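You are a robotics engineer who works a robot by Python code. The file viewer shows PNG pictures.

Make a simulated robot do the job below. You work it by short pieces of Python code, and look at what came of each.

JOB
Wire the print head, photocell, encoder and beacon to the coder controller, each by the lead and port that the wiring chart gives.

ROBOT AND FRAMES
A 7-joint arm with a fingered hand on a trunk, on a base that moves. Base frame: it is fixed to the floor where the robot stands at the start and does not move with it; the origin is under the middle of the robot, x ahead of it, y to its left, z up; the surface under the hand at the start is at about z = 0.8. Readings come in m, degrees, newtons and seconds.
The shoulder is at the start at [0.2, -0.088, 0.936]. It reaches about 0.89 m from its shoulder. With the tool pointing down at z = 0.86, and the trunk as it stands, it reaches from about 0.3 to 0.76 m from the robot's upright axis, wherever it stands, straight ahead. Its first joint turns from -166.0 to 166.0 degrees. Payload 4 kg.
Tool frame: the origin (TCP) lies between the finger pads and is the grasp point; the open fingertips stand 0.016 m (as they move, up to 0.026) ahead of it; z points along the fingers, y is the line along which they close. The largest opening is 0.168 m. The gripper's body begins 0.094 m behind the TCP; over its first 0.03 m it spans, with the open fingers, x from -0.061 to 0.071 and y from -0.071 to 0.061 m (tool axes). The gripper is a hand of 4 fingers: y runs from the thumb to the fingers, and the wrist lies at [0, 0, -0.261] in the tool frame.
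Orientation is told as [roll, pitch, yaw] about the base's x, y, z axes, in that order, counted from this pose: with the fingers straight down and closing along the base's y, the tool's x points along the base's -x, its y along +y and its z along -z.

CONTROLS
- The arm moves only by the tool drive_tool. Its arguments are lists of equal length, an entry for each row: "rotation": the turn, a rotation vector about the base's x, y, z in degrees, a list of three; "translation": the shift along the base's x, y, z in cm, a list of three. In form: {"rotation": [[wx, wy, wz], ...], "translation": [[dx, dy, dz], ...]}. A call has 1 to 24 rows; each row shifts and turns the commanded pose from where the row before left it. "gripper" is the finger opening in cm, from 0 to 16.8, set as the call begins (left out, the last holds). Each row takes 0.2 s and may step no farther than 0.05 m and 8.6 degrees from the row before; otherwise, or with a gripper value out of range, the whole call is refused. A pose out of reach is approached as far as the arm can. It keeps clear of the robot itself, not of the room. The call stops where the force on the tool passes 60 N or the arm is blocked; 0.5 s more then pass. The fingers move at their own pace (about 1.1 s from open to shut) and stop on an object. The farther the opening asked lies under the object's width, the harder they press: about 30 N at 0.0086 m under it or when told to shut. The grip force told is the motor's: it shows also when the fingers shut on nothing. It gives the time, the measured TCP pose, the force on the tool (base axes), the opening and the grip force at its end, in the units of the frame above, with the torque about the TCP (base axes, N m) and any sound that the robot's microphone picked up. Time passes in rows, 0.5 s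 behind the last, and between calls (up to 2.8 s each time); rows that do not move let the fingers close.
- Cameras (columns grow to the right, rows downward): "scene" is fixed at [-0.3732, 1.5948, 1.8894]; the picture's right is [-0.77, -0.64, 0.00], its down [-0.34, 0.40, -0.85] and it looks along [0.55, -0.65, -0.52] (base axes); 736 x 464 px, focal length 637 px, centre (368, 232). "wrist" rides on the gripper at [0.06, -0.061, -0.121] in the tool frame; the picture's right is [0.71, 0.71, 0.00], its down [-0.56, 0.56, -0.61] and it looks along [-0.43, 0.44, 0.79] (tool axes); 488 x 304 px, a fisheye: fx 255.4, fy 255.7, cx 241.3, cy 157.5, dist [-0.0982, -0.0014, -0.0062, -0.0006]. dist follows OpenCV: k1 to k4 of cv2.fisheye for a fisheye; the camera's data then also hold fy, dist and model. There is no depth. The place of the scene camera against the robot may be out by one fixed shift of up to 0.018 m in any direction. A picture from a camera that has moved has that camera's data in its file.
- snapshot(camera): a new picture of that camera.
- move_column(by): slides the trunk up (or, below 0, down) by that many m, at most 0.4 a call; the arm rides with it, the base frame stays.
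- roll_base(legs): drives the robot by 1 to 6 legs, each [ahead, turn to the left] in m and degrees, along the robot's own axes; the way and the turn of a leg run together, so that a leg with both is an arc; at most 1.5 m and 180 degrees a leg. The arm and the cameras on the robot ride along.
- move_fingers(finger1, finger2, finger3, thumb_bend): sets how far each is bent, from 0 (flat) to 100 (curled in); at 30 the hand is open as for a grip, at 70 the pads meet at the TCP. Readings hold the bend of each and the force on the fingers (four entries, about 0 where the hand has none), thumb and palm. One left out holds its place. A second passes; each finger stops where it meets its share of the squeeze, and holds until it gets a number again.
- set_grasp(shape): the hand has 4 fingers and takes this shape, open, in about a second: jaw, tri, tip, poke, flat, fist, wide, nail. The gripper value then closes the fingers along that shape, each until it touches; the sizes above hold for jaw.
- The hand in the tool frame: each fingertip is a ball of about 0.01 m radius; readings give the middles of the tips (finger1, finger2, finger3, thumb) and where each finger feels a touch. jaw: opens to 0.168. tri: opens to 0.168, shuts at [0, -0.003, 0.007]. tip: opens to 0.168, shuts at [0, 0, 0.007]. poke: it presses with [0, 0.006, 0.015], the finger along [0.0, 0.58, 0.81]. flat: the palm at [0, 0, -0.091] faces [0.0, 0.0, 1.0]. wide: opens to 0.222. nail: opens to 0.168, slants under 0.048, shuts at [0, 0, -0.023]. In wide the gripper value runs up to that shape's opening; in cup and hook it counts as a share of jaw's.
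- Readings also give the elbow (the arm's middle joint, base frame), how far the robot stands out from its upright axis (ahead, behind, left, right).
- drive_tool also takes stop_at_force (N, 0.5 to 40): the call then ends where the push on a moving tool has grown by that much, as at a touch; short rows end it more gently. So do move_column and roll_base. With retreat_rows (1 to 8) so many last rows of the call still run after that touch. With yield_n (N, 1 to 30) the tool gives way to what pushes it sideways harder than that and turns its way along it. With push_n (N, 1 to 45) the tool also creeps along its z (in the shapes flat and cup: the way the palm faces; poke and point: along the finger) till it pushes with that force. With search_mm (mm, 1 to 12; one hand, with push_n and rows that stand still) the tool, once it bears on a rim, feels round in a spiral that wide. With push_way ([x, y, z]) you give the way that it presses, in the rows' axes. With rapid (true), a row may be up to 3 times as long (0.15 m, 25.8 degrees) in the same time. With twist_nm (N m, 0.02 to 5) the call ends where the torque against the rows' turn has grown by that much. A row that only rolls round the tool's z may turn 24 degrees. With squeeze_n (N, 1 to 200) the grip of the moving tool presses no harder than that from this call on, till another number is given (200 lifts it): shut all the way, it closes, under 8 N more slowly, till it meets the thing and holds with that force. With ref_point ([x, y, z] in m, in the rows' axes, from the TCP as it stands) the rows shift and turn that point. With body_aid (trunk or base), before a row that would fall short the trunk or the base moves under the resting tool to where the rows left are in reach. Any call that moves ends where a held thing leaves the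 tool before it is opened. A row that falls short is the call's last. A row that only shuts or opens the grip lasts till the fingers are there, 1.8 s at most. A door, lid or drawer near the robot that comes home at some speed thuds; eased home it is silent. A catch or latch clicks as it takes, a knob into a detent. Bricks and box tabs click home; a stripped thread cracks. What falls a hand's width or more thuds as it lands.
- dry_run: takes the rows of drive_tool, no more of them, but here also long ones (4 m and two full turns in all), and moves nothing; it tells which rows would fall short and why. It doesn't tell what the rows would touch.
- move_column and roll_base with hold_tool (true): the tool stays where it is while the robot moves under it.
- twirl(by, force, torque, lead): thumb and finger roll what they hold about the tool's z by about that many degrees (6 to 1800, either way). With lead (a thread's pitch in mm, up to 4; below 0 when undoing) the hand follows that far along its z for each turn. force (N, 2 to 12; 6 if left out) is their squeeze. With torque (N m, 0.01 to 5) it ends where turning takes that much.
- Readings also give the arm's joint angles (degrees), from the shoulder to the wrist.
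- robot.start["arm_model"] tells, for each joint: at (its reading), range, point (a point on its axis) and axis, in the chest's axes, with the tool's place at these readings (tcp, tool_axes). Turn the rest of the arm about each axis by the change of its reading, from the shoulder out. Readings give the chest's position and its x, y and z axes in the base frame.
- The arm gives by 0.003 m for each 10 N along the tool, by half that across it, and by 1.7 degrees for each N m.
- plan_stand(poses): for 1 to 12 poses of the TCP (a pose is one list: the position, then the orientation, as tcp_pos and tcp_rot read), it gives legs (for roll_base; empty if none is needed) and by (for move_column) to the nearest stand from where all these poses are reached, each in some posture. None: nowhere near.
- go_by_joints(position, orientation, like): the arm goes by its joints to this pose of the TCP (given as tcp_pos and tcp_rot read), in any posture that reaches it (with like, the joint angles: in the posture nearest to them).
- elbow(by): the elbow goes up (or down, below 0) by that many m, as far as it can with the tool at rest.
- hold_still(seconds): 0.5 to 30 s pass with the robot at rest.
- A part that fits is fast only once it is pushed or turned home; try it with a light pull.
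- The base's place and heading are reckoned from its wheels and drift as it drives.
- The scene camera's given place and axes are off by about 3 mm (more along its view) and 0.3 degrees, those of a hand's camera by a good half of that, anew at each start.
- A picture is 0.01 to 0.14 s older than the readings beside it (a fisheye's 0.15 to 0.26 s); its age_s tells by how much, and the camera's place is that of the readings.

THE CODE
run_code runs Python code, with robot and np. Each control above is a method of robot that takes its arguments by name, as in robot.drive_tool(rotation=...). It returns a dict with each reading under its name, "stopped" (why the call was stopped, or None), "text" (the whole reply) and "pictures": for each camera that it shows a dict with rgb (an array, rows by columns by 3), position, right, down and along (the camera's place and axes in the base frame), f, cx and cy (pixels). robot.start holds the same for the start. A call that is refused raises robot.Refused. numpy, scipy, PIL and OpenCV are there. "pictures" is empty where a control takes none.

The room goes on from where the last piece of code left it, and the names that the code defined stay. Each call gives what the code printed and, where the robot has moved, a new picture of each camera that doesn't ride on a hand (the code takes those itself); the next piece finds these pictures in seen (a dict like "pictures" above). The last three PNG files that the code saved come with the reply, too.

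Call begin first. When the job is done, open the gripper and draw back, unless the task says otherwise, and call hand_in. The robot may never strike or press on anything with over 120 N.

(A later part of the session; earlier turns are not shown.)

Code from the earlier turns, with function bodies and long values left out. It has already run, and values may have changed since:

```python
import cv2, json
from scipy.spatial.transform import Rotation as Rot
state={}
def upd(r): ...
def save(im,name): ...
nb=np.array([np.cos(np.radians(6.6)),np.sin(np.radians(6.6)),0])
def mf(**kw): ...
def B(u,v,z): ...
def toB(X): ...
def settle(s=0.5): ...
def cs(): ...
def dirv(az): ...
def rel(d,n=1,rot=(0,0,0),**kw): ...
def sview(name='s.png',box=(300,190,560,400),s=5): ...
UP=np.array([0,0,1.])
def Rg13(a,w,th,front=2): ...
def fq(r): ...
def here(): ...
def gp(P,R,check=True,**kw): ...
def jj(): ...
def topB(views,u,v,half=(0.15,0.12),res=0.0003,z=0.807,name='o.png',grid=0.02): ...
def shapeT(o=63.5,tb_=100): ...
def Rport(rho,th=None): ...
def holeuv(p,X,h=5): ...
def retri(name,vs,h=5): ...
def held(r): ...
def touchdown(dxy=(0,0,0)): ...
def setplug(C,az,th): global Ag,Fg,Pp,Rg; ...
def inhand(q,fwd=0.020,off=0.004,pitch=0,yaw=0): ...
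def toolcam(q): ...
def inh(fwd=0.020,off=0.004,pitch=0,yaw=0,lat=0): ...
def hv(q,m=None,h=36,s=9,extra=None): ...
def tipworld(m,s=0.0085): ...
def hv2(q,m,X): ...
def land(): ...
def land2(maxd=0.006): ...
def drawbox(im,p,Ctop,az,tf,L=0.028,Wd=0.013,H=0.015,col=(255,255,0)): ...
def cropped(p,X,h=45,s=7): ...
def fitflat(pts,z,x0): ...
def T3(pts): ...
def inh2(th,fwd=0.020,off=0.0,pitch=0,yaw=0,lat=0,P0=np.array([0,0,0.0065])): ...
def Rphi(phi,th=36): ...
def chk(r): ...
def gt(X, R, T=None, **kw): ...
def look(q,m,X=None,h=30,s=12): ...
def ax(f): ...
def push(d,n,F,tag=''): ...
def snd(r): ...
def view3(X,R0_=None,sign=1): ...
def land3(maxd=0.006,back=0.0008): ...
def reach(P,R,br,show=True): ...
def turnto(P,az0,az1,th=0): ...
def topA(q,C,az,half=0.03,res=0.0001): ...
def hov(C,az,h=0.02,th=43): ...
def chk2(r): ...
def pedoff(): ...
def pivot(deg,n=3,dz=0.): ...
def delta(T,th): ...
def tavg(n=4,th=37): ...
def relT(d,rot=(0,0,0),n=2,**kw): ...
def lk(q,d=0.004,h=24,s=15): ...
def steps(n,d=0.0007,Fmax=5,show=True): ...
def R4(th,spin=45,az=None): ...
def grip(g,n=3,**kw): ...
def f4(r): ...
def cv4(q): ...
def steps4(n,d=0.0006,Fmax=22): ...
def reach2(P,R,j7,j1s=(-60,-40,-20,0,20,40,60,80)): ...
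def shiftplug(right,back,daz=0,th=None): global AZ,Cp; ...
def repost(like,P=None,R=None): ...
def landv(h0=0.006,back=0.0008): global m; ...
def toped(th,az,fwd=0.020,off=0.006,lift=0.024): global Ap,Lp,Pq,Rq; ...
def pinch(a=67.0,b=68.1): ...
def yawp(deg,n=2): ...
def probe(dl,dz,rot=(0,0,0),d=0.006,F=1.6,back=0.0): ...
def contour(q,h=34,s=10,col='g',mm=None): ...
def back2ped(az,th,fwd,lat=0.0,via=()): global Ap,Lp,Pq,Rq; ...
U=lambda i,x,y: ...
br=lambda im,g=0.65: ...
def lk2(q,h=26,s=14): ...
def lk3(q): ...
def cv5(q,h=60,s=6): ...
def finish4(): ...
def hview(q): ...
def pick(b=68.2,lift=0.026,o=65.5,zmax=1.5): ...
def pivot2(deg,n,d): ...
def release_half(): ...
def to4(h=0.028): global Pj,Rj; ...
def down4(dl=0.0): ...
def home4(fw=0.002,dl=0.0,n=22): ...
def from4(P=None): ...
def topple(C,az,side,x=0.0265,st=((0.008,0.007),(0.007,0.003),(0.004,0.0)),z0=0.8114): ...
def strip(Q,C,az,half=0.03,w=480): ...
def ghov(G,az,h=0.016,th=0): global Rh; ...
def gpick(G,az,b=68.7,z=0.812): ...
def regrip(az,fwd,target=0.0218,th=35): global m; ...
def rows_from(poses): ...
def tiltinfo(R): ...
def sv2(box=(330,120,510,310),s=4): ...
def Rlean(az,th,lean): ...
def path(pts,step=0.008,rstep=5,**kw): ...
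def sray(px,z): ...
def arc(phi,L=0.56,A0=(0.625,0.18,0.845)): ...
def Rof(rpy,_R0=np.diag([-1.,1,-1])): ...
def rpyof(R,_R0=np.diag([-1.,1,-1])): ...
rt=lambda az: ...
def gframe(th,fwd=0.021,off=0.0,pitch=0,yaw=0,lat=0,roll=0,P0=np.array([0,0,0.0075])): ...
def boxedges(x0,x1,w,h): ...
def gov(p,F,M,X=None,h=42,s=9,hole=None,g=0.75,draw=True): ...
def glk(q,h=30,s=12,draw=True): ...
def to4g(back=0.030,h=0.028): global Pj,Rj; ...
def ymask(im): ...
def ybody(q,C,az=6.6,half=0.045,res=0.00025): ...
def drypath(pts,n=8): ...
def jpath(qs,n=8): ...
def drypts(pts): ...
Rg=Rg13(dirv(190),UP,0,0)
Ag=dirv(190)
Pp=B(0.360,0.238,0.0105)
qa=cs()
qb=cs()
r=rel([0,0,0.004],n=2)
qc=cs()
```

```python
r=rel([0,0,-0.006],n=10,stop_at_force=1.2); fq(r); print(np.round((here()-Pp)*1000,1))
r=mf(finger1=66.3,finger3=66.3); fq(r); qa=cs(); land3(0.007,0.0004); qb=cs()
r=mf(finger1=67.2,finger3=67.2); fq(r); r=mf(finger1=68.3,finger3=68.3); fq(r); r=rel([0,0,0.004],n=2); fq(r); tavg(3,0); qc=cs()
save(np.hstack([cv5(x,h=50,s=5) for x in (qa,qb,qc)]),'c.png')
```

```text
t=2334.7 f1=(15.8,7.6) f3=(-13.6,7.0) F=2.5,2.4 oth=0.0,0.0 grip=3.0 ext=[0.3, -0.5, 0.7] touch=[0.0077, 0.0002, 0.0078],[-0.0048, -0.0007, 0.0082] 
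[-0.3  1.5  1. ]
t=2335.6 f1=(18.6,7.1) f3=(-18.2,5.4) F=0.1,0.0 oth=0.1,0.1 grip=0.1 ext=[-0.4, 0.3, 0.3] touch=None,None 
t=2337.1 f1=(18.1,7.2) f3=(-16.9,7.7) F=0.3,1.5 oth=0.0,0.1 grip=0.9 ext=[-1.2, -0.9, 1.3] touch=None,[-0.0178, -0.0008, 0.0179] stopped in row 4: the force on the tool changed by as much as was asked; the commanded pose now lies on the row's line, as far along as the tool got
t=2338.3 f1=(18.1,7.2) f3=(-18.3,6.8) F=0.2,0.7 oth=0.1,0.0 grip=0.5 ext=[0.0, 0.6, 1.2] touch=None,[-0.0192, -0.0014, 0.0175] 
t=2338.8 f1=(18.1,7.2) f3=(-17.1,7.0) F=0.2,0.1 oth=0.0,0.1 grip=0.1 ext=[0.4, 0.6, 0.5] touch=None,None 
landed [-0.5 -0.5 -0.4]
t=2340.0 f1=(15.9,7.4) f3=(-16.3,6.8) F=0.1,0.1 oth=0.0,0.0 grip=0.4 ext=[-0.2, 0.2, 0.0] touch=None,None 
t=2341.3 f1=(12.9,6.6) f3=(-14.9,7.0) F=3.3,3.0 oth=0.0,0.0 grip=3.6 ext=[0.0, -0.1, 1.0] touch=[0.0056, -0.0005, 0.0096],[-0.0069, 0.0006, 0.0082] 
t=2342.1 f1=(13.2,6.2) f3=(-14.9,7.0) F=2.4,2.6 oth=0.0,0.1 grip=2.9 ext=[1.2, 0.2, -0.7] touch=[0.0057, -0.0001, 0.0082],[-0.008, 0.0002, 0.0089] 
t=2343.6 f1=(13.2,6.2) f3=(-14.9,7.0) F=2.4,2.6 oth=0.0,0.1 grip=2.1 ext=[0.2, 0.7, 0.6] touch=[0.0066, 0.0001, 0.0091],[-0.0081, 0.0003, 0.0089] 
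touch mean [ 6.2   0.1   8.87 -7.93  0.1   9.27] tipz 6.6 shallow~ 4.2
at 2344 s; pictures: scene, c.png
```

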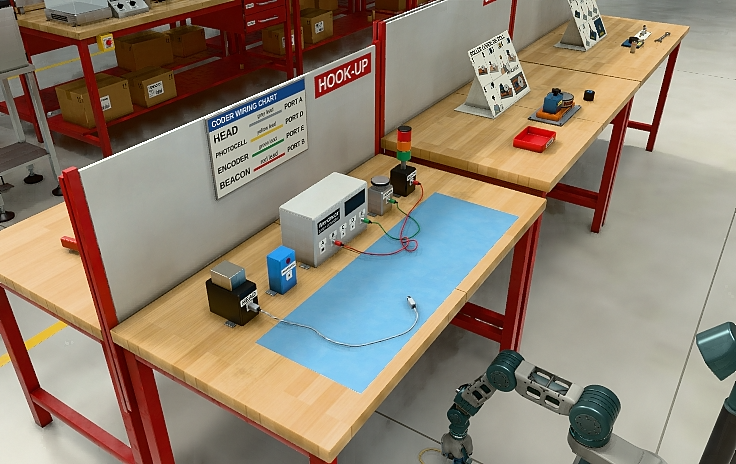

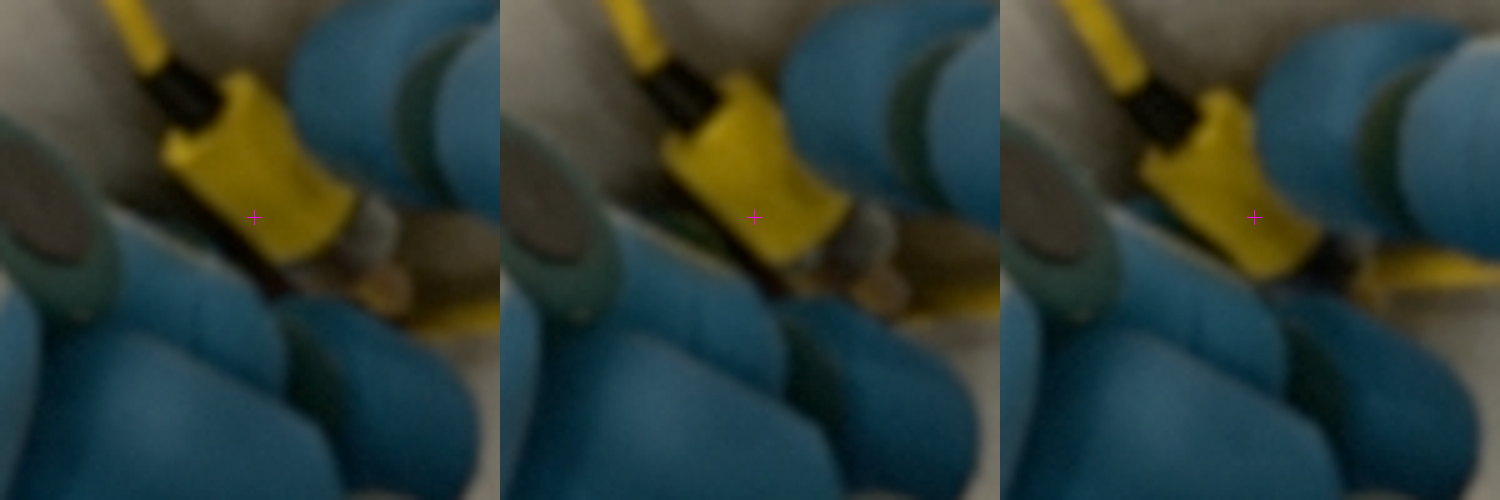

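```python
r=rel([0,0,0.010],n=3); chk2(r); settle(); qa=cs(); Pa=here().copy()
r=rel(0.03*nb,n=4); chk2(r); settle(); qb=cs(); print(toB(Pa),toB(here()))
topB([qa,qb],0.37,0.24,half=(0.06,0.06),res=0.00015,z=0.0025,name='o.png',grid=0.01)
```

```text
t=2344.5 f1=(13.2,6.2) f3=(-14.9,7.0) F=2.4,2.7 oth=0.1,0.0 grip=2.5 ext=[0.2, 0.7, -1.1] touch=[0.0057, -0.0001, 0.008],[-0.008, 0.0004, 0.0082] 
t=2346.2 f1=(13.2,6.2) f3=(-14.9,7.0) F=2.4,2.6 oth=0.0,0.1 grip=3.0 ext=[0.9, -0.2, -0.4] touch=[0.006, -0.0008, 0.0081],[-0.0077, -0.0006, 0.009] 
[0.36  0.24  0.025] [0.3895 0.2402 0.0254]
at 2347 s; pictures: scene, o.png
```

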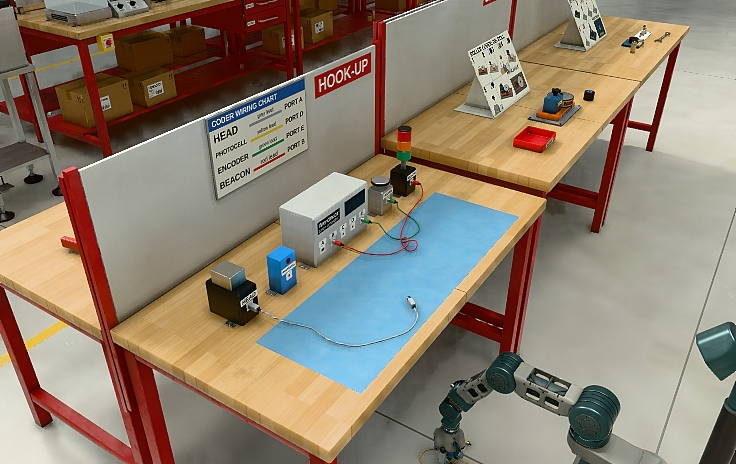

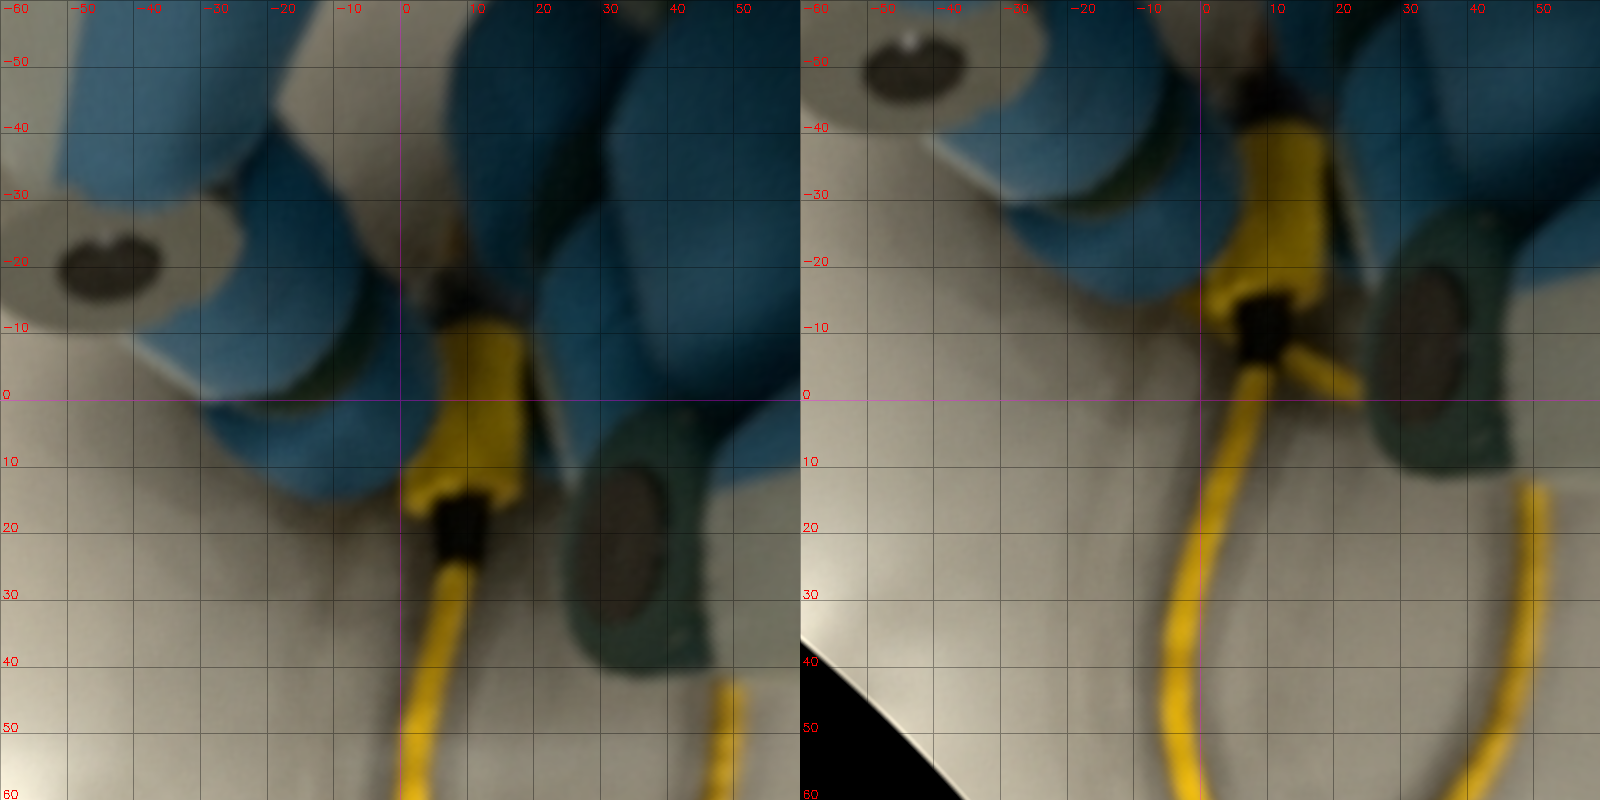

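```python
azp=343; Ag=dirv(azp-180); Rg=Rg13(Ag,UP,0,0); S_=B(0.3805,0.2325,0)
Pp=S_-0.012*dirv(azp); Pp[2]=0.0105
chk2(gp(Pp+[0,0,0.014],Rg,step=0.008,rstep=4)); settle(); r=rel([0,0,Pp[2]+0.0046-here()[2]],n=10,stop_at_force=1.2); fq(r); print(np.round((here()-Pp)*1000,1)); qa=cs()
r=mf(finger1=66.3,finger3=66.3); fq(r); qb=cs(); land3(0.008,0.0004); qc=cs()
r=mf(finger1=67.2,finger3=67.2); fq(r); r=mf(finger1=68.3,finger3=68.3); fq(r); r=rel([0,0,0.005],n=2); fq(r); tavg(4,0); qd=cs()
save(np.hstack([cv5(x,h=50,s=4) for x in (qa,qb,qc,qd)]),'c.png')
```

```text
t=2348.6 f1=(13.2,6.2) f3=(-14.9,7.0) F=2.4,2.6 oth=0.0,0.0 grip=2.2 ext=[-0.8, -0.8, -0.9] touch=[0.0057, 0.0006, 0.0094],[-0.0079, -0.0002, 0.009] 
t=2351.6 f1=(13.2,6.2) f3=(-14.9,7.0) F=2.5,2.5 oth=0.0,0.0 grip=2.5 ext=[-0.1, -0.1, 0.2] touch=[0.0071, 0.0003, 0.0096],[-0.0085, 0.0, 0.0094] 
[ 1.3 -0.8  3.1]
t=2352.4 f1=(18.9,7.3) f3=(-18.0,7.9) F=0.1,0.1 oth=0.1,0.0 grip=0.0 ext=[-0.1, -0.2, 0.0] touch=None,None 
t=2355.2 f1=(18.2,7.1) f3=(-18.0,7.9) F=0.8,0.1 oth=0.1,0.1 grip=0.2 ext=[0.0, 0.6, 0.8] touch=[0.0182, 0.0012, 0.0182],None stopped in row 10: the force on the tool changed by as much as was asked; the commanded pose now lies on the row's line, as far along as the tool got
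t=2356.6 f1=(18.2,7.1) f3=(-17.9,5.9) F=0.0,0.0 oth=0.0,0.1 grip=0.5 ext=[-0.9, 0.4, -0.6] touch=None,None 
landed [-1.4 -0.8 -0.9]
t=2357.9 f1=(16.4,6.8) f3=(-17.3,6.7) F=0.3,0.1 oth=0.1,0.0 grip=0.3 ext=[-0.2, 0.6, -0.5] touch=None,None 
t=2359.1 f1=(14.1,7.2) f3=(-14.5,6.3) F=5.2,5.4 oth=0.1,0.1 grip=5.1 ext=[-1.0, -1.2, -0.6] touch=[0.008, 0.0013, 0.0083],[-0.0082, 0.0013, 0.0089] 
t=2359.9 f1=(14.1,7.2) f3=(-14.5,6.3) F=5.1,5.1 oth=0.0,0.0 grip=5.1 ext=[-0.1, 1.1, -1.0] touch=[0.0066, 0.0007, 0.0063],[-0.0071, 0.0006, 0.0075] 
t=2361.9 f1=(14.1,7.2) f3=(-14.5,6.3) F=5.1,5.1 oth=0.0,0.0 grip=5.2 ext=[0.1, -0.1, -1.0] touch=[0.0078, 0.0011, 0.0074],[-0.0067, 0.0006, 0.0077] 
touch mean [ 7.25  0.87  7.02 -6.98  1.12  7.88] tipz 6.8 shallow~ 1.2
at 2362 s; pictures: scene, c.png
```

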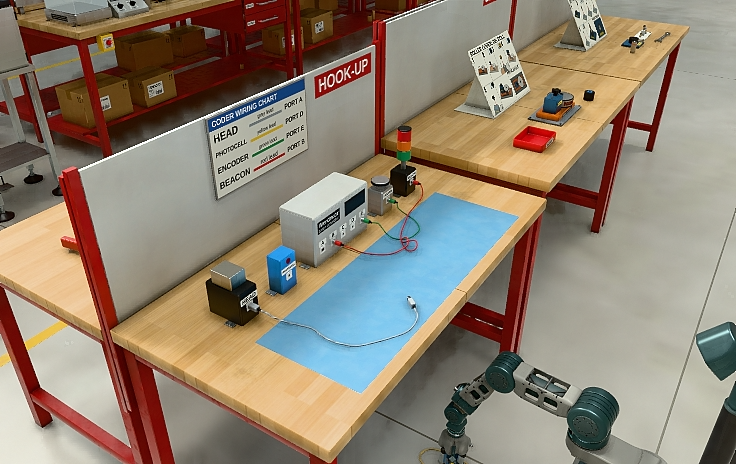

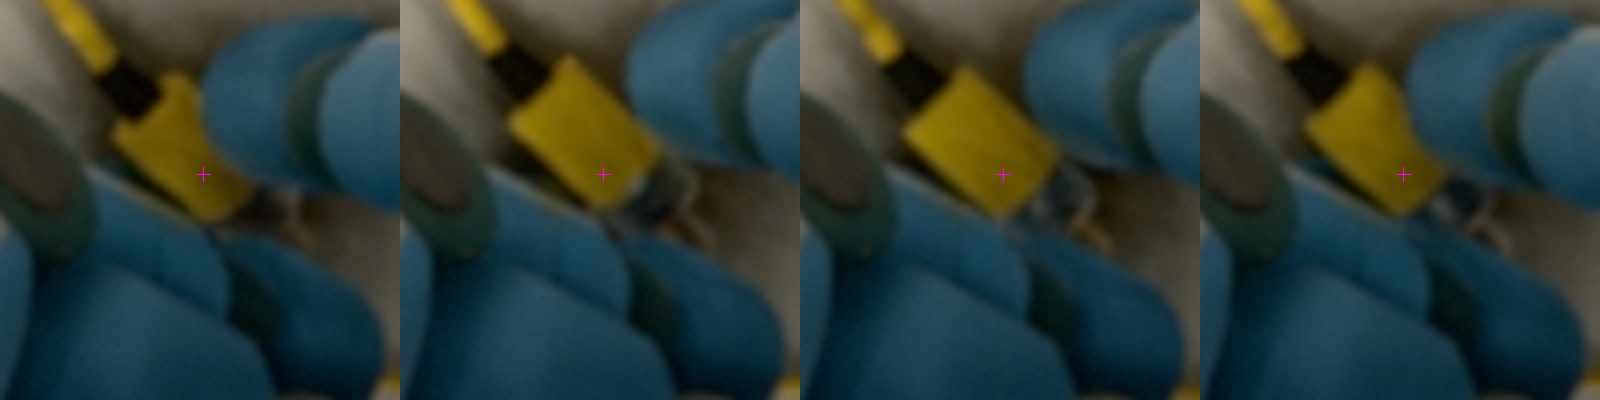

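```python
r=mf(finger1=69.0,finger3=69.0); chk2(r); tavg(3,0)
r=path([(B(0.34,0.235,0.08),Rg13(dirv(175),UP,0,0)),(B(0.27,0.21,0.25),Rg13(dirv(187),UP,-20,0))],step=0.02,rstep=5); chk2(r); jj()
pp=jpath([[40,-42,-12,128,0,22,0]],n=8)
for P_,R_ in pp[1::2]: print(np.round(toB(P_),3),'z',np.round(R_[:,2],2),'nose',np.round(R_[:,1],2))
print(drypts(pp)); q=cs(); save(cv5(q),'c.png')
```

```text
t=2363.2 f1=(14.1,7.2) f3=(-15.7,8.0) F=1.5,1.6 oth=0.1,0.0 grip=1.7 ext=[-0.4, -0.3, 0.4] touch=[0.0057, 0.0011, 0.0092],[-0.0077, 0.0013, 0.0107] 
t=2364.8 f1=(14.2,7.5) f3=(-15.1,7.6) F=2.1,2.2 oth=0.0,0.0 grip=2.2 ext=[0.2, 0.1, 0.9] touch=[0.0065, 0.0013, 0.0087],[-0.0081, 0.0011, 0.0098] 
touch mean [ 6.43  0.9   9.1  -6.9   1.07  9.83] tipz 7.6 shallow~ 3.3
t=2368.3 f1=(11.3,7.0) f3=(-16.1,9.3) F=7.3,7.5 oth=0.1,0.0 grip=7.6 ext=[-0.2, -0.4, 0.1] touch=[0.005, 0.0005, 0.009],[-0.0095, 0.0008, 0.01] 
J [22.1, -20.8, 18.6, 147.1, -0.5, -5.8, -1.5] elbow [0.0455, 0.2187, 0.7715] pinchB [0.2698 0.2102 0.2496]
[0.311 0.202 0.302] z [ 0.43  0.05 -0.9 ] nose [0.89 0.11 0.43]
[0.341 0.195 0.364] z [ 0.51  0.07 -0.86] nose [0.85 0.12 0.52]
[0.358 0.19  0.432] z [ 0.59  0.08 -0.8 ] nose [0.8  0.11 0.6 ]
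[0.361 0.185 0.504] z [ 0.66  0.1  -0.74] nose [0.74 0.11 0.67]
every row is in reach
at 2368 s; pictures: scene, c.png
```

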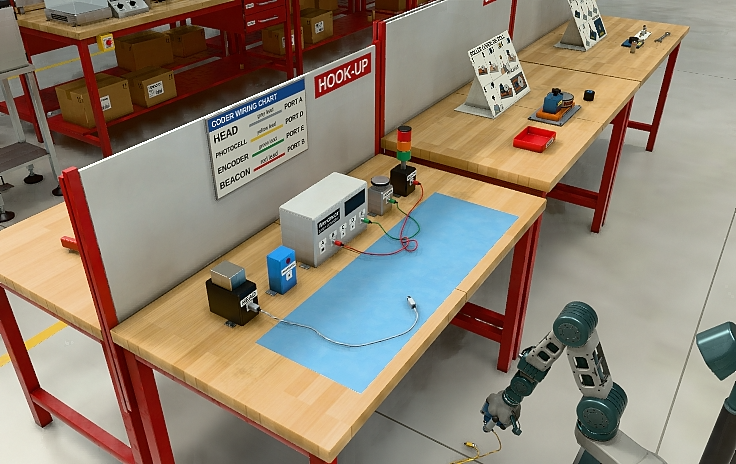

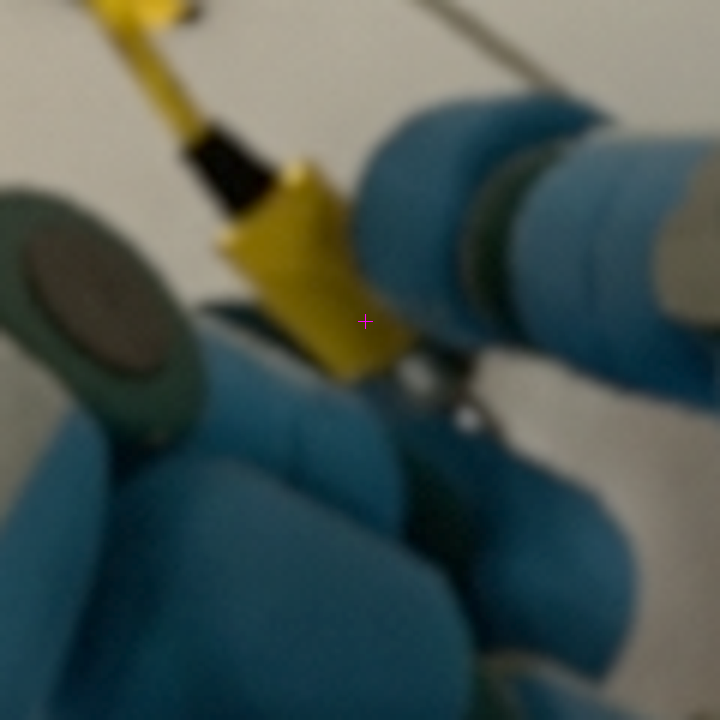

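```python
r=upd(robot.roll_base(legs=[[-0.15,0]])); chk2(r); print([l for l in r['text'].split('\n') if 'robot x' in l])
pp=jpath([[40,-42,-12,128,0,8,0]],n=8)
for P_,R_ in pp[1::2]: print(np.round(toB(P_),3),'z',np.round(R_[:,2],2))
print(drypts(pp))
r=path(pp,step=0.02,rstep=4); chk2(r); jj()
r=upd(robot.move_column(by=0.2)); chk2(r); r=upd(robot.move_column(by=0.34)); chk2(r); jj(); q=cs(); save(cv5(q),'c.png')
pp=jpath([[36,-38,-30,85,0,52,0],[34,-36,-22,46,0,80,0]],n=8)
for P_,R_ in pp[1::2]: print(np.round(toB(P_),3),'z',np.round(R_[:,2],2))
print(drypts(pp))
```

```text
t=2369.8 f1=(11.3,7.0) f3=(-16.1,9.3) F=7.4,7.5 oth=0.1,0.0 grip=7.0 ext=[-0.2, 0.9, 0.0] touch=[0.0055, 0.0012, 0.0094],[-0.0089, 0.0013, 0.0103] 
['robot x, y, heading: [-0.4344, 0.2276, 6.4]']
[0.176 0.201 0.309] z [ 0.48  0.06 -0.87]
[0.218 0.194 0.381] z [ 0.61  0.08 -0.79]
[0.245 0.189 0.464] z [ 0.72  0.1  -0.68]
[0.254 0.186 0.553] z [ 0.82  0.12 -0.56]
every row is in reach
t=2375.3 f1=(11.3,7.0) f3=(-16.1,9.3) F=7.3,7.4 oth=0.0,0.0 grip=7.2 ext=[0.1, -0.4, -0.8] touch=[0.0056, 0.001, 0.0094],[-0.009, 0.0014, 0.0092] 
J [27.7, -20.2, -16.1, 131.3, -7.9, 9.4, -4.1] elbow [-0.2626, 0.1752, 0.7945] pinchB [0.2537 0.1853 0.5537]
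t=2378.3 f1=(11.3,7.0) f3=(-16.1,9.3) F=7.3,7.4 oth=0.0,0.0 grip=7.5 ext=[0.3, 0.0, -0.4] touch=[0.0049, 0.0016, 0.0085],[-0.0087, 0.0009, 0.0103] 
t=2383.4 f1=(11.3,7.0) f3=(-16.1,9.3) F=7.2,7.4 oth=0.0,0.0 grip=7.7 ext=[-0.8, 0.0, -0.1] touch=[0.0049, 0.0008, 0.0095],[-0.0098, 0.0014, 0.0105] 
J [28.9, -22.3, -15.7, 131.1, -7.1, 9.2, -3.7] elbow [-0.2622, 0.1728, 1.3367] pinchB [0.2535 0.1845 1.0936]
[0.26  0.185 1.182] z [ 0.86  0.12 -0.5 ]
[0.245 0.187 1.272] z [ 0.89  0.12 -0.44]
[0.21  0.19  1.357] z [ 0.92  0.12 -0.37]
[0.155 0.191 1.433] z [ 0.95  0.14 -0.29]
[0.137 0.192 1.467] z [ 0.95  0.14 -0.28]
[0.116 0.192 1.497] z [ 0.95  0.14 -0.27]
[0.093 0.193 1.521] z [ 0.96  0.14 -0.25]
[0.067 0.193 1.541] z [ 0.96  0.14 -0.24]
every row is in reach
at 2384 s; pictures: scene, c.png
```

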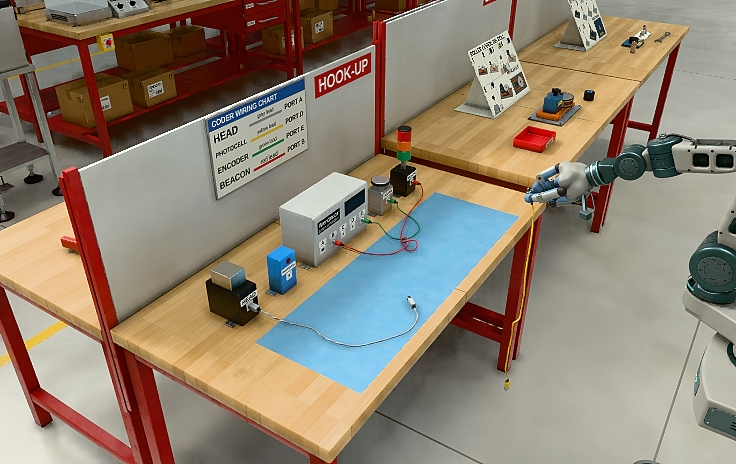

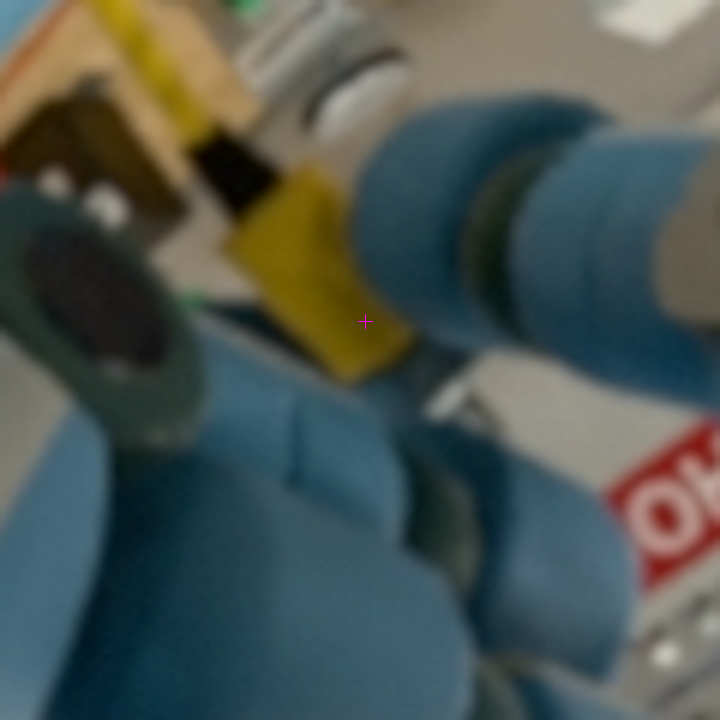

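```python
r=path(pp,step=0.02,rstep=4); chk2(r); jj(); r=settle(2); chk2(r)
sc=sview('s.png',box=(460,0,736,330),s=3)
rb=[l for l in r['text'].split('\n') if 'robot x' in l]; print(rb)
```

```text
t=2394.9 f1=(11.3,7.0) f3=(-15.5,9.5) F=7.1,7.0 oth=0.0,0.0 grip=6.9 ext=[0.0, -0.6, 0.3] touch=[0.0057, 0.0005, 0.009],[-0.0075, 0.0004, 0.0102] 
J [39.8, -39.6, -20.4, 45.2, -10.9, 78.7, 10.1] elbow [-0.2968, 0.1366, 1.3314] pinchB [0.0688 0.1934 1.5427]
t=2397.0 f1=(11.3,7.0) f3=(-15.5,9.5) F=7.1,7.1 oth=0.1,0.0 grip=7.9 ext=[-0.2, 0.4, -0.4] touch=[0.0045, 0.0006, 0.0085],[-0.0089, 0.0006, 0.0093] 
['robot x, y, heading: [-0.4341, 0.2277, 6.4]']
at 2397 s; pictures: scene, s.png
```

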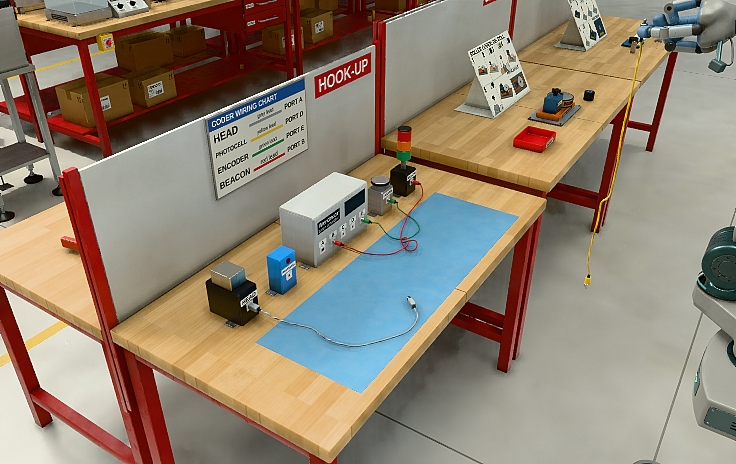

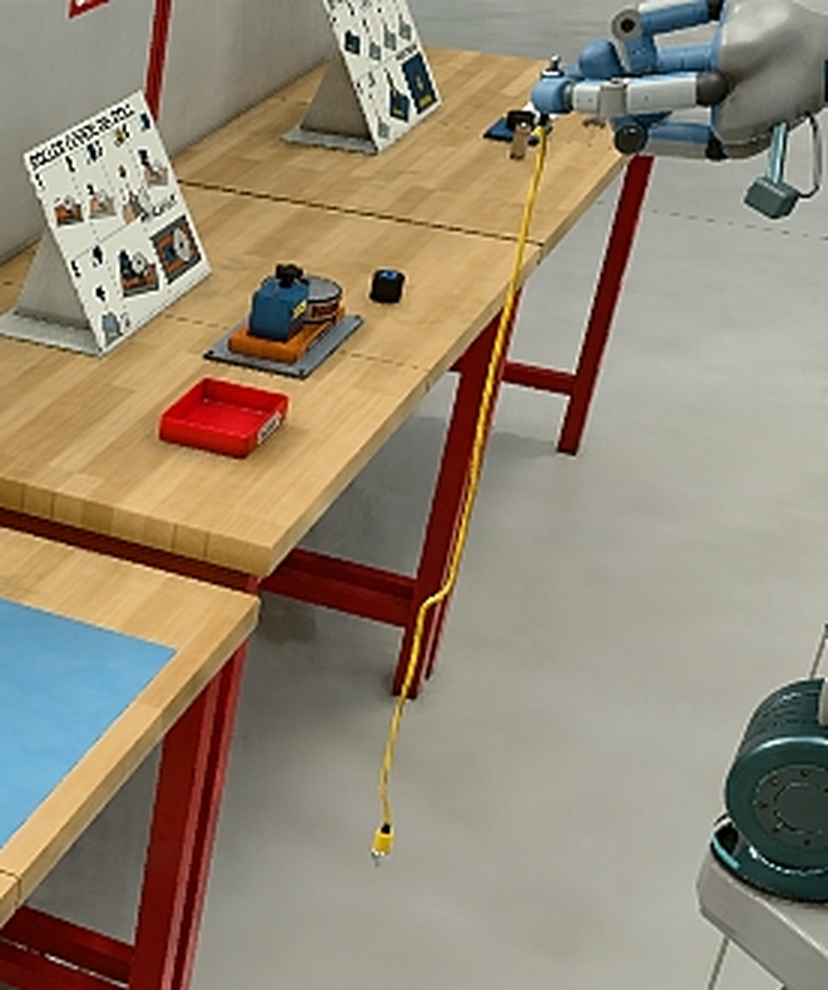

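```python
print([np.round(sray((585,288),z),3) for z in (0.85,0.88,0.91)])
r=upd(robot.roll_base(legs=[[0.233,-9.5],[0.233,9.7]],stop_at_force=20)); chk2(r); print([l for l in r['text'].split('\n') if 'robot x' in l or 'stop' in l or 'heard' in l]); jj()
r=settle(2); chk2(r); sc=sview('s.png',box=(300,0,636,330),s=3)
```

```text
[array([0.085, 0.136, 0.85 ]), array([0.077, 0.179, 0.88 ]), array([0.069, 0.222, 0.91 ])]
t=2406.9 f1=(11.3,7.0) f3=(-15.5,9.5) F=7.0,7.1 oth=0.0,0.1 grip=7.1 ext=[0.8, 0.6, -1.7] touch=[0.0053, 0.0006, 0.0094],[-0.0094, 0.0005, 0.0101] 
['robot x, y, heading: [0.0254, 0.2435, 6.8]']
J [39.7, -39.6, -20.3, 44.9, -10.8, 78.9, 10.1] elbow [0.1703, 0.1583, 1.3311] pinchB [0.5339 0.1605 1.5418]
t=2409.1 f1=(11.3,7.0) f3=(-15.5,9.5) F=7.1,7.2 oth=0.0,0.0 grip=7.0 ext=[0.1, -0.6, 0.4] touch=[0.0042, 0.0003, 0.0094],[-0.0092, 0.0008, 0.0098]
at 2409 s; pictures: scene, s.png
```

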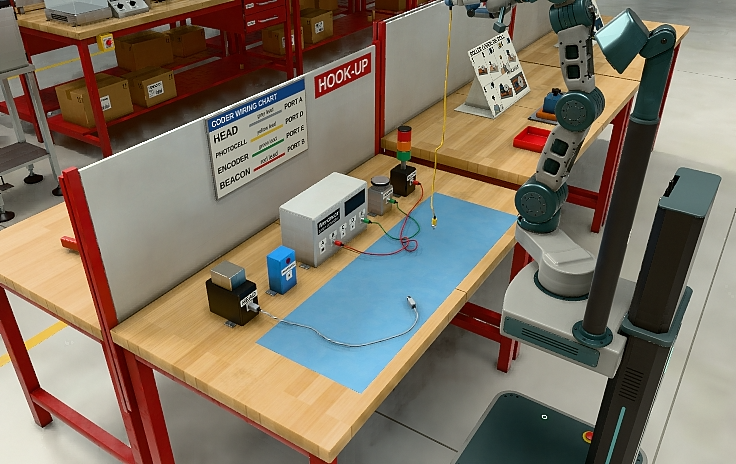

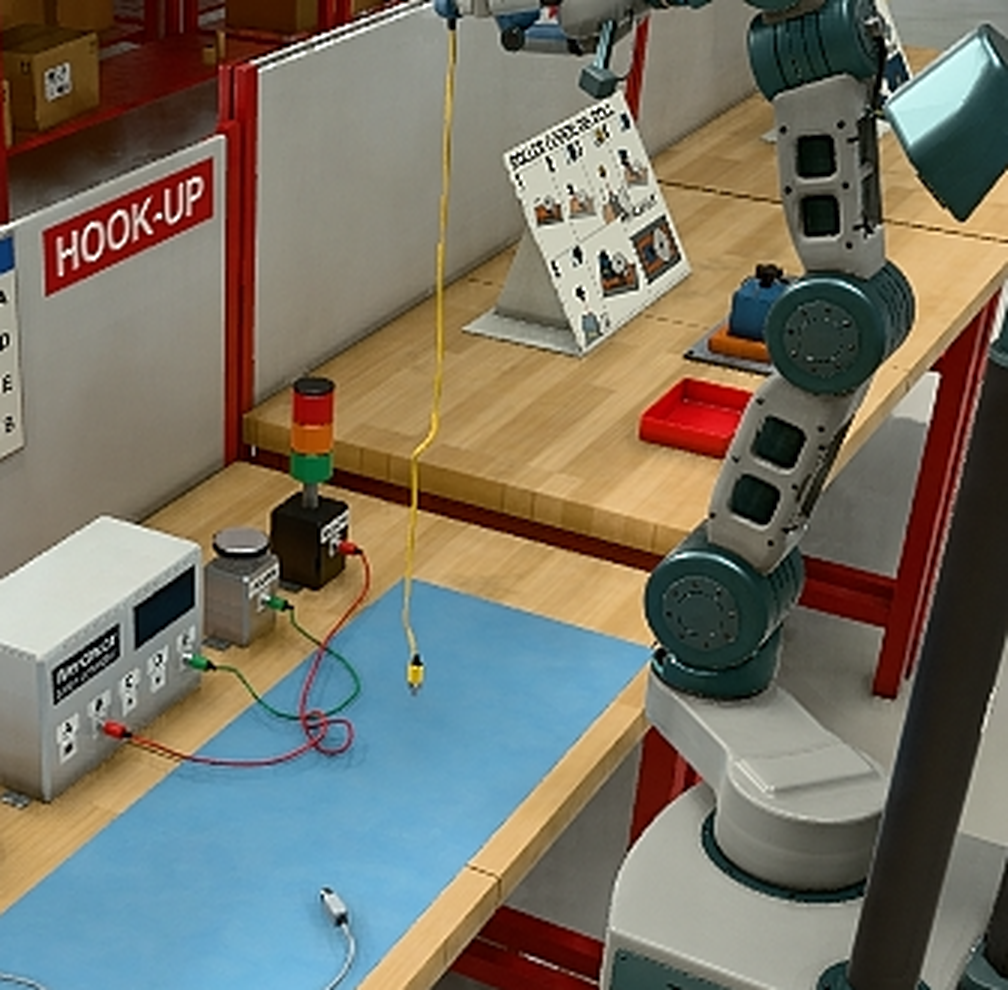

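```python
lay=[(0.62,0.40,1.49,187,72),(0.615,0.398,1.44,187,68),(0.56,0.375,1.385,187,60),(0.505,0.32,1.31,180,48),(0.49,0.24,1.23,170,36),(0.485,0.14,1.13,160,22),(0.485,0.04,1.03,145,10),(0.495,-0.04,0.94,135,3),(0.52,-0.09,0.87,130,0),(0.535,-0.105,0.835,130,0)]
pl=[(B(u,v,z),Rlean(a,0,l)) for u,v,z,a,l in lay]
print(drypts(pl))
r=path(pl[:1],step=0.012,rstep=3); chk2(r); r=settle(4); jj(); ims=[sv2((330,200,450,300),6)]
r=path(pl[1:4],step=0.01,rstep=3); chk2(r); jj(); ims.append(sv2((330,200,450,300),6))
save(np.hstack(ims),'s.png')
```

```text
every row is in reach
t=2414.6 f1=(11.3,7.0) f3=(-15.5,9.5) F=7.1,7.1 oth=0.0,0.0 grip=7.1 ext=[0.5, 0.3, -1.3] touch=[0.0047, 0.001, 0.0091],[-0.0085, 0.0012, 0.01] 
J [-68.7, 82.4, 6.5, 27.0, -40.8, 70.3, 34.4] elbow [0.1942, 0.4085, 1.3305] pinchB [0.6198 0.4001 1.4891]
t=2425.0 f1=(11.3,7.0) f3=(-15.5,9.5) F=6.8,7.0 oth=0.0,0.1 grip=6.7 ext=[0.6, 0.4, 0.7] touch=[0.0055, 0.0007, 0.0095],[-0.0086, -0.0002, 0.0104] 
J [-90.4, 135.3, 0.2, 55.3, -83.5, 57.9, 55.9] elbow [0.098, 0.3935, 1.3335] pinchB [0.5061 0.3222 1.312 ]
at 2425 s; pictures: scene, s.png
```

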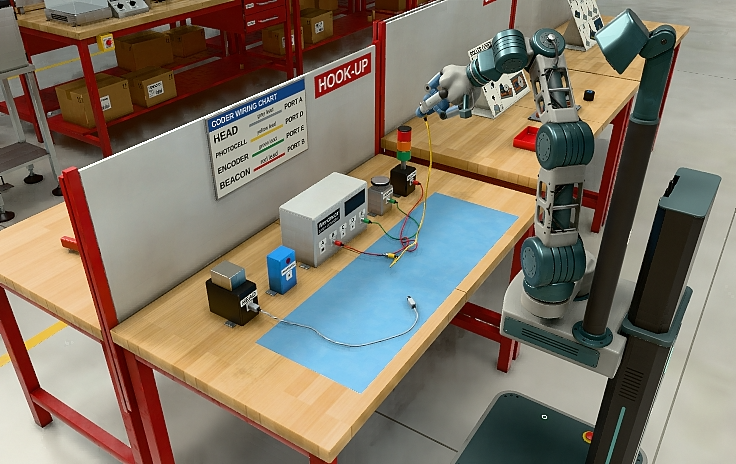

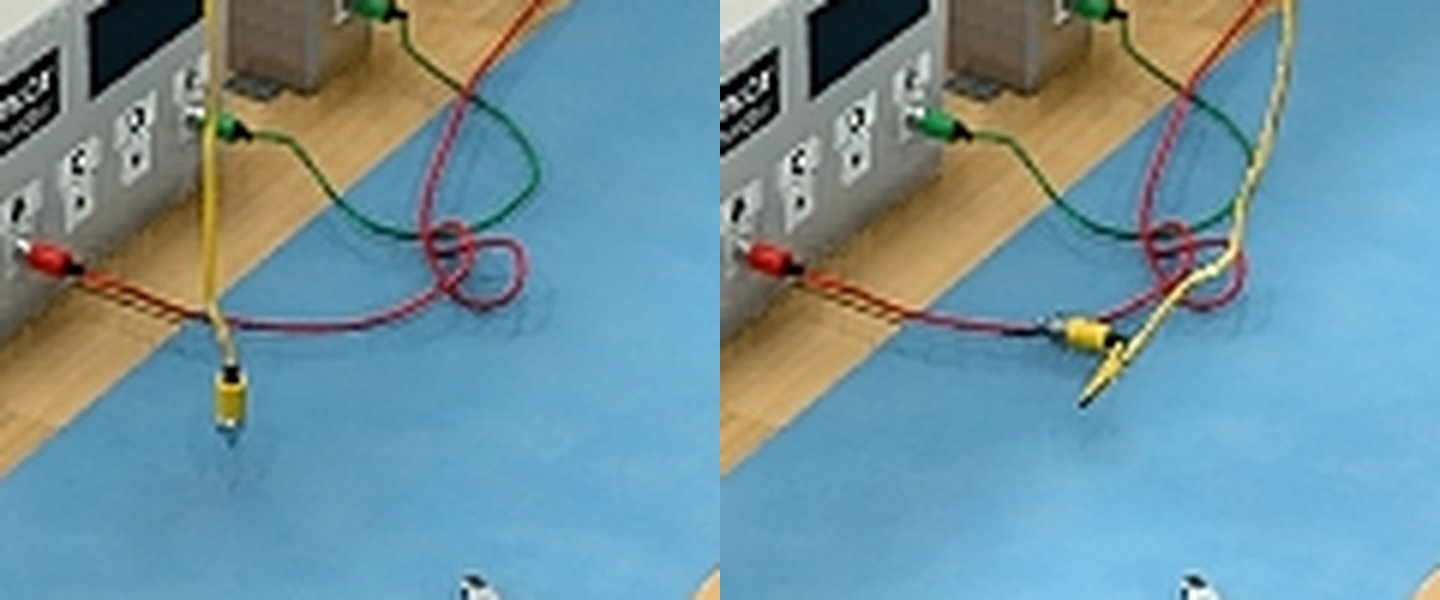

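```python
print(drypts(pl[4:]))
def fine(pts,k=3):
    out=[]; p_,R_=here(),state['R']
    for P_,R2_ in pts:
        rv_=Rot.from_matrix(R2_@R_.T).as_rotvec()
        for t in np.linspace(0,1,k+1)[1:]: out.append((p_+(P_-p_)*t,Rot.from_rotvec(rv_*t).as_matrix()@R_))
        p_,R_=P_,R2_
    return out
print(drypts(fine(pl[4:],4)))
pp=jpath([[-20,30,-10,85,-15,70,30]],n=12)
for P_,R_ in pp[1::2]: print(np.round(toB(P_),3),'z',np.round(R_[:,2],2),'y',np.round(R_[:,1],2))
print(drypts(pp))
```

```text
would fall short: row 1, 2 (row 1: joint 2, 5 at its end (1 is at the shoulder); short by 0.106 m and 15.0 degrees; another posture of the arm reaches the last pose; with body_aid the robot looks for a place from which the rows are in reach)
would fall short: row 1, 2, 4 (row 1: joint 2, 5 at its end (1 is at the shoulder); short by 0.019 m and 3.0 degrees; another posture of the arm reaches the last pose; with body_aid the robot looks for a place from which the rows are in reach)
[0.557 0.329 1.312] z [ 0.75  0.09 -0.66] y [ 0.67 -0.1   0.74]
[0.601 0.329 1.306] z [ 0.74  0.09 -0.67] y [ 0.68 -0.15  0.72]
[0.636 0.323 1.293] z [ 0.71  0.09 -0.7 ] y [ 0.7  -0.2   0.69]
[0.661 0.31  1.275] z [ 0.68  0.08 -0.73] y [ 0.72 -0.25  0.64]
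[0.675 0.293 1.252] z [ 0.63  0.07 -0.78] y [ 0.76 -0.29  0.59]
[0.677 0.273 1.226] z [ 0.57  0.06 -0.82] y [ 0.79 -0.32  0.52]
every row is in reach
at 2426 s; pictures: scene
```

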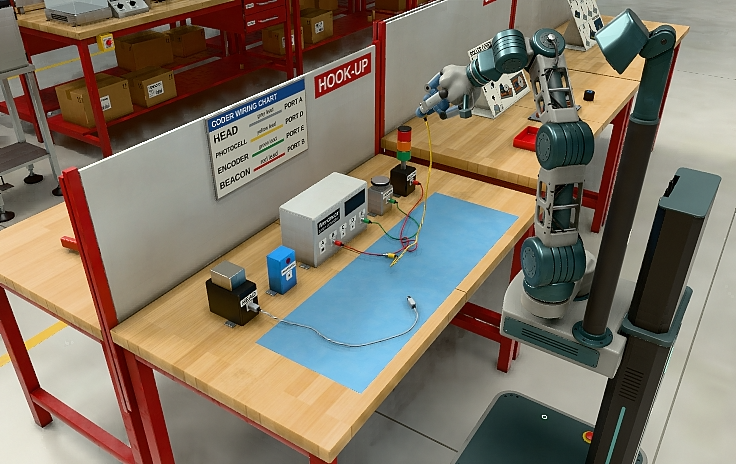

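```python
for first in [[(0.53,0.32,1.28,180,30),(0.51,0.27,1.22,172,18)],[(0.55,0.32,1.29,180,35),(0.53,0.28,1.22,172,20)],[(0.54,0.32,1.27,180,28),(0.52,0.26,1.20,172,12)]]:
    lay2=first+[(0.495,0.15,1.12,160,8),(0.49,0.05,1.03,145,3),(0.495,-0.03,0.94,135,0)]
    pl2=[(B(u,v,z),Rlean(a,0,l)) for u,v,z,a,l in lay2]; t_=drypts(fine(pl2,4)); print(first,t_)
    if t_.startswith('every'): break
else: raise RuntimeError('no path')
r=path(pl2[:2],step=0.008,rstep=2); chk2(r); jj(); ims=[sv2((360,190,500,310),5)]
print(drypts(fine(pl2[2:],4)))
save(np.hstack(ims),'s.png')
```

```text
[(0.53, 0.32, 1.28, 180, 30), (0.51, 0.27, 1.22, 172, 18)] would fall short: row 1, 2, 3, 4, 6, 8 (row 1: joint 2, 5 at its end (1 is at the shoulder); short by 0.009 m and 5.0 degrees; another posture of the arm reaches the last pose; with body_aid the robot looks for a place from which the rows are in reac
[(0.55, 0.32, 1.29, 180, 35), (0.53, 0.28, 1.22, 172, 20)] would fall short: row 1, 2, 3, 4, 5, 6, 8 (row 1: joint 2, 5 at its end (1 is at the shoulder); short by 0.012 m and 4.0 degrees; another posture of the arm reaches the last pose; with body_aid the robot looks for a place from which the rows are in r
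[(0.54, 0.32, 1.27, 180, 28), (0.52, 0.26, 1.2, 172, 12)] would fall short: row 1, 2, 3, 4, 6, 8 (row 1: joint 2, 5 at its end (1 is at the shoulder); short by 0.012 m and 5.0 degrees; another posture of the arm reaches the last pose; with body_aid the robot looks for a place from which the rows are in reac
Traceback (most recent call last):
  File "code344", line 5, in <module>
    else: raise RuntimeError('no path')
          ^^^^^^^^^^^^^^^^^^^^^^^^^^^^^
RuntimeError: no path
at 2426 s; pictures: scene
```

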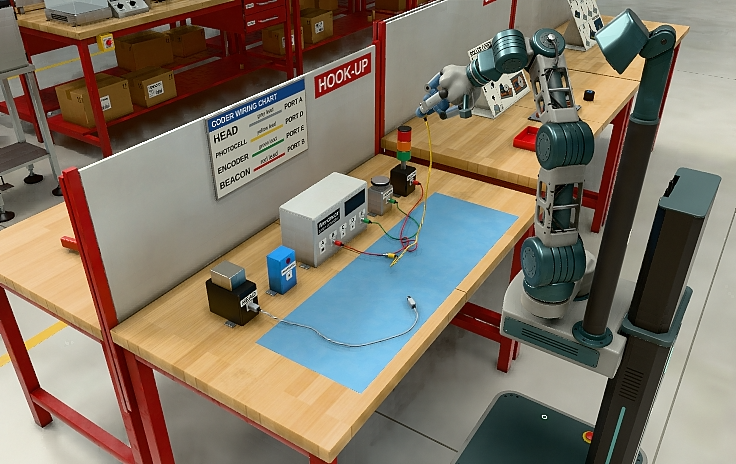

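```python
r=path(pp[:6],step=0.01,rstep=3); chk2(r); jj()
for lay2 in [[(0.60,0.26,1.27,180,35),(0.54,0.22,1.21,172,18),(0.50,0.14,1.12,160,8),(0.49,0.05,1.03,145,3),(0.495,-0.03,0.94,135,0)],
             [(0.62,0.20,1.29,180,40),(0.55,0.17,1.23,172,22),(0.50,0.12,1.12,160,8),(0.49,0.05,1.03,145,3),(0.495,-0.03,0.94,135,0)]]:
    pl2=[(B(u,v,z),Rlean(a,0,l)) for u,v,z,a,l in lay2]; t_=drypts(fine(pl2,4)); print(t_)
    if t_.startswith('every'): break
else: raise RuntimeError('no path')
r=path(pl2[:2],step=0.008,rstep=2); chk2(r); jj(); ims=[sv2((360,190,500,310),5)]
t_=drypts(fine(pl2[2:],4)); print(t_)
if t_.startswith('every'):
    r=path(pl2[2:4],step=0.01,rstep=2); chk2(r); jj(); ims.append(sv2((360,190,500,310),5))
save(np.hstack(ims),'s.png')
```

```text
t=2430.0 f1=(11.3,7.0) f3=(-15.5,9.5) F=7.0,7.0 oth=0.1,0.0 grip=7.1 ext=[0.6, 0.6, -0.8] touch=[0.0051, 0.0001, 0.0093],[-0.009, -0.0003, 0.01] 
J [-66.5, 96.9, 8.3, 51.3, -64.7, 66.2, 56.8] elbow [0.2027, 0.3804, 1.3292] pinchB [0.635  0.3209 1.2935]
every row is in reach
t=2435.0 f1=(11.3,7.0) f3=(-15.5,9.5) F=6.8,6.8 oth=0.0,0.0 grip=7.0 ext=[-0.4, 0.1, -0.2] touch=[0.0044, -0.0005, 0.0086],[-0.0082, -0.0002, 0.0101] 
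J [35.3, -42.5, -13.4, 83.0, -38.9, 93.5, 60.6] elbow [0.2083, 0.1674, 1.3358] pinchB [0.5392 0.2208 1.2098]
every row is in reach
t=2441.2 f1=(11.3,7.0) f3=(-15.5,9.5) F=6.9,6.7 oth=0.0,0.1 grip=6.6 ext=[-0.3, 0.3, -1.3] touch=[0.0043, 0.0005, 0.0094],[-0.0085, 0.0004, 0.0105] 
J [19.2, 17.0, -16.1, 120.9, -6.5, 72.7, 11.9] elbow [0.2169, 0.2384, 1.3348] pinchB [0.4916 0.0499 1.0284]
at 2441 s; pictures: scene, s.png
```

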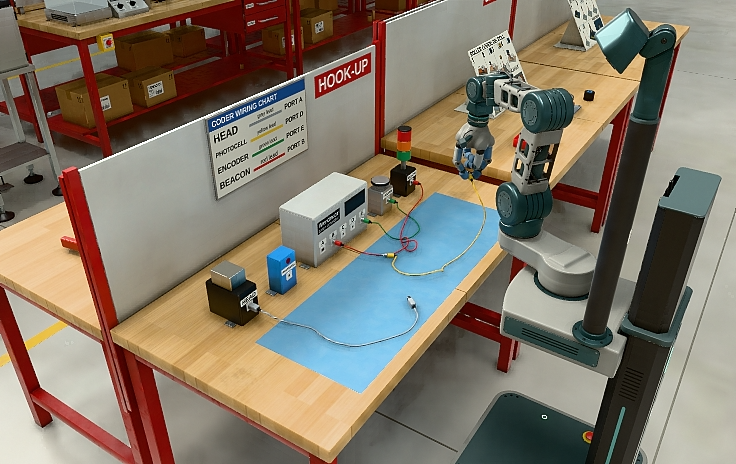

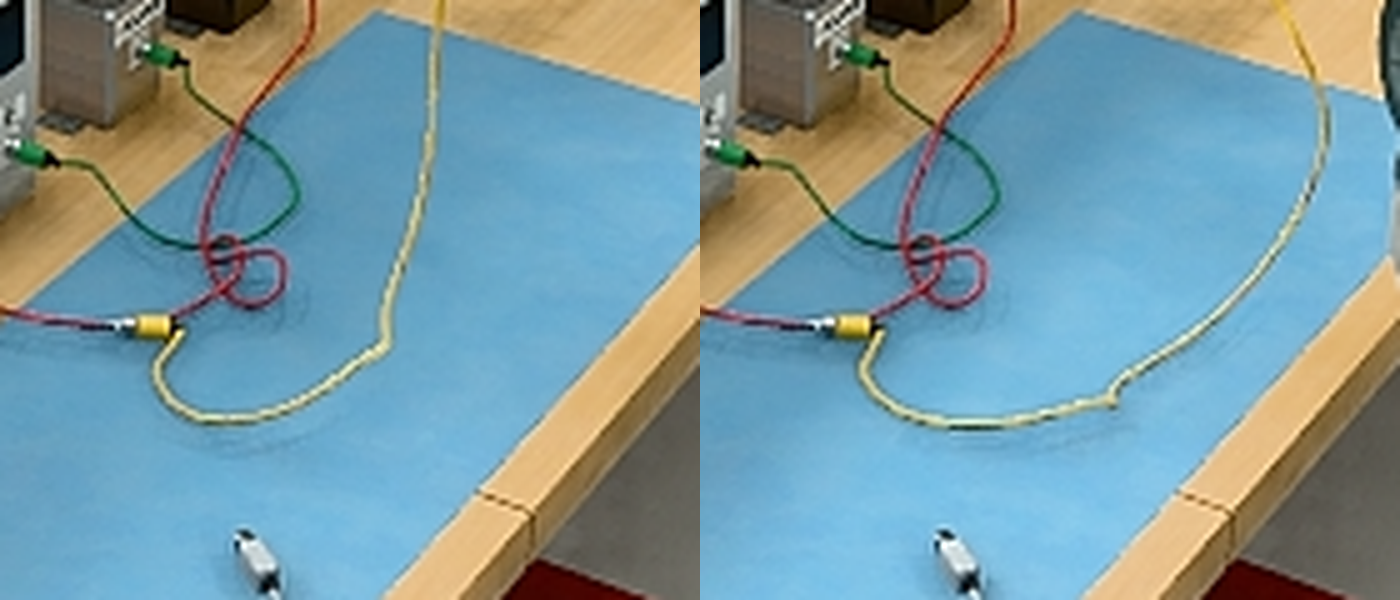

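```python
lay3=[(0.52,-0.02,0.96,138,0),(0.545,-0.085,0.88,128,0),(0.555,-0.11,0.835,122,0)]
pl3=[(B(u,v,z),Rlean(a,0,l)) for u,v,z,a,l in lay3]; print(drypts(fine(pl3,4)))
r=path(pl3,step=0.01,rstep=3); chk2(r); jj(); settle(); q=cs()
save(cv5(q),'c.png'); sview('s.png',box=(350,160,550,310),s=6);
```

```text
every row is in reach
t=2447.8 f1=(11.3,7.0) f3=(-15.5,9.5) F=6.7,6.7 oth=0.0,0.0 grip=7.1 ext=[1.0, -0.8, -0.4] touch=[0.0047, -0.0004, 0.0101],[-0.0086, -0.0004, 0.0105] 
J [26.3, 17.6, 32.1, 101.7, 0.4, 46.2, 20.6] elbow [0.3817, 0.0974, 1.2726] pinchB [ 0.5544 -0.1112  0.8356]
at 2448 s; pictures: scene, c.png, s.png
```

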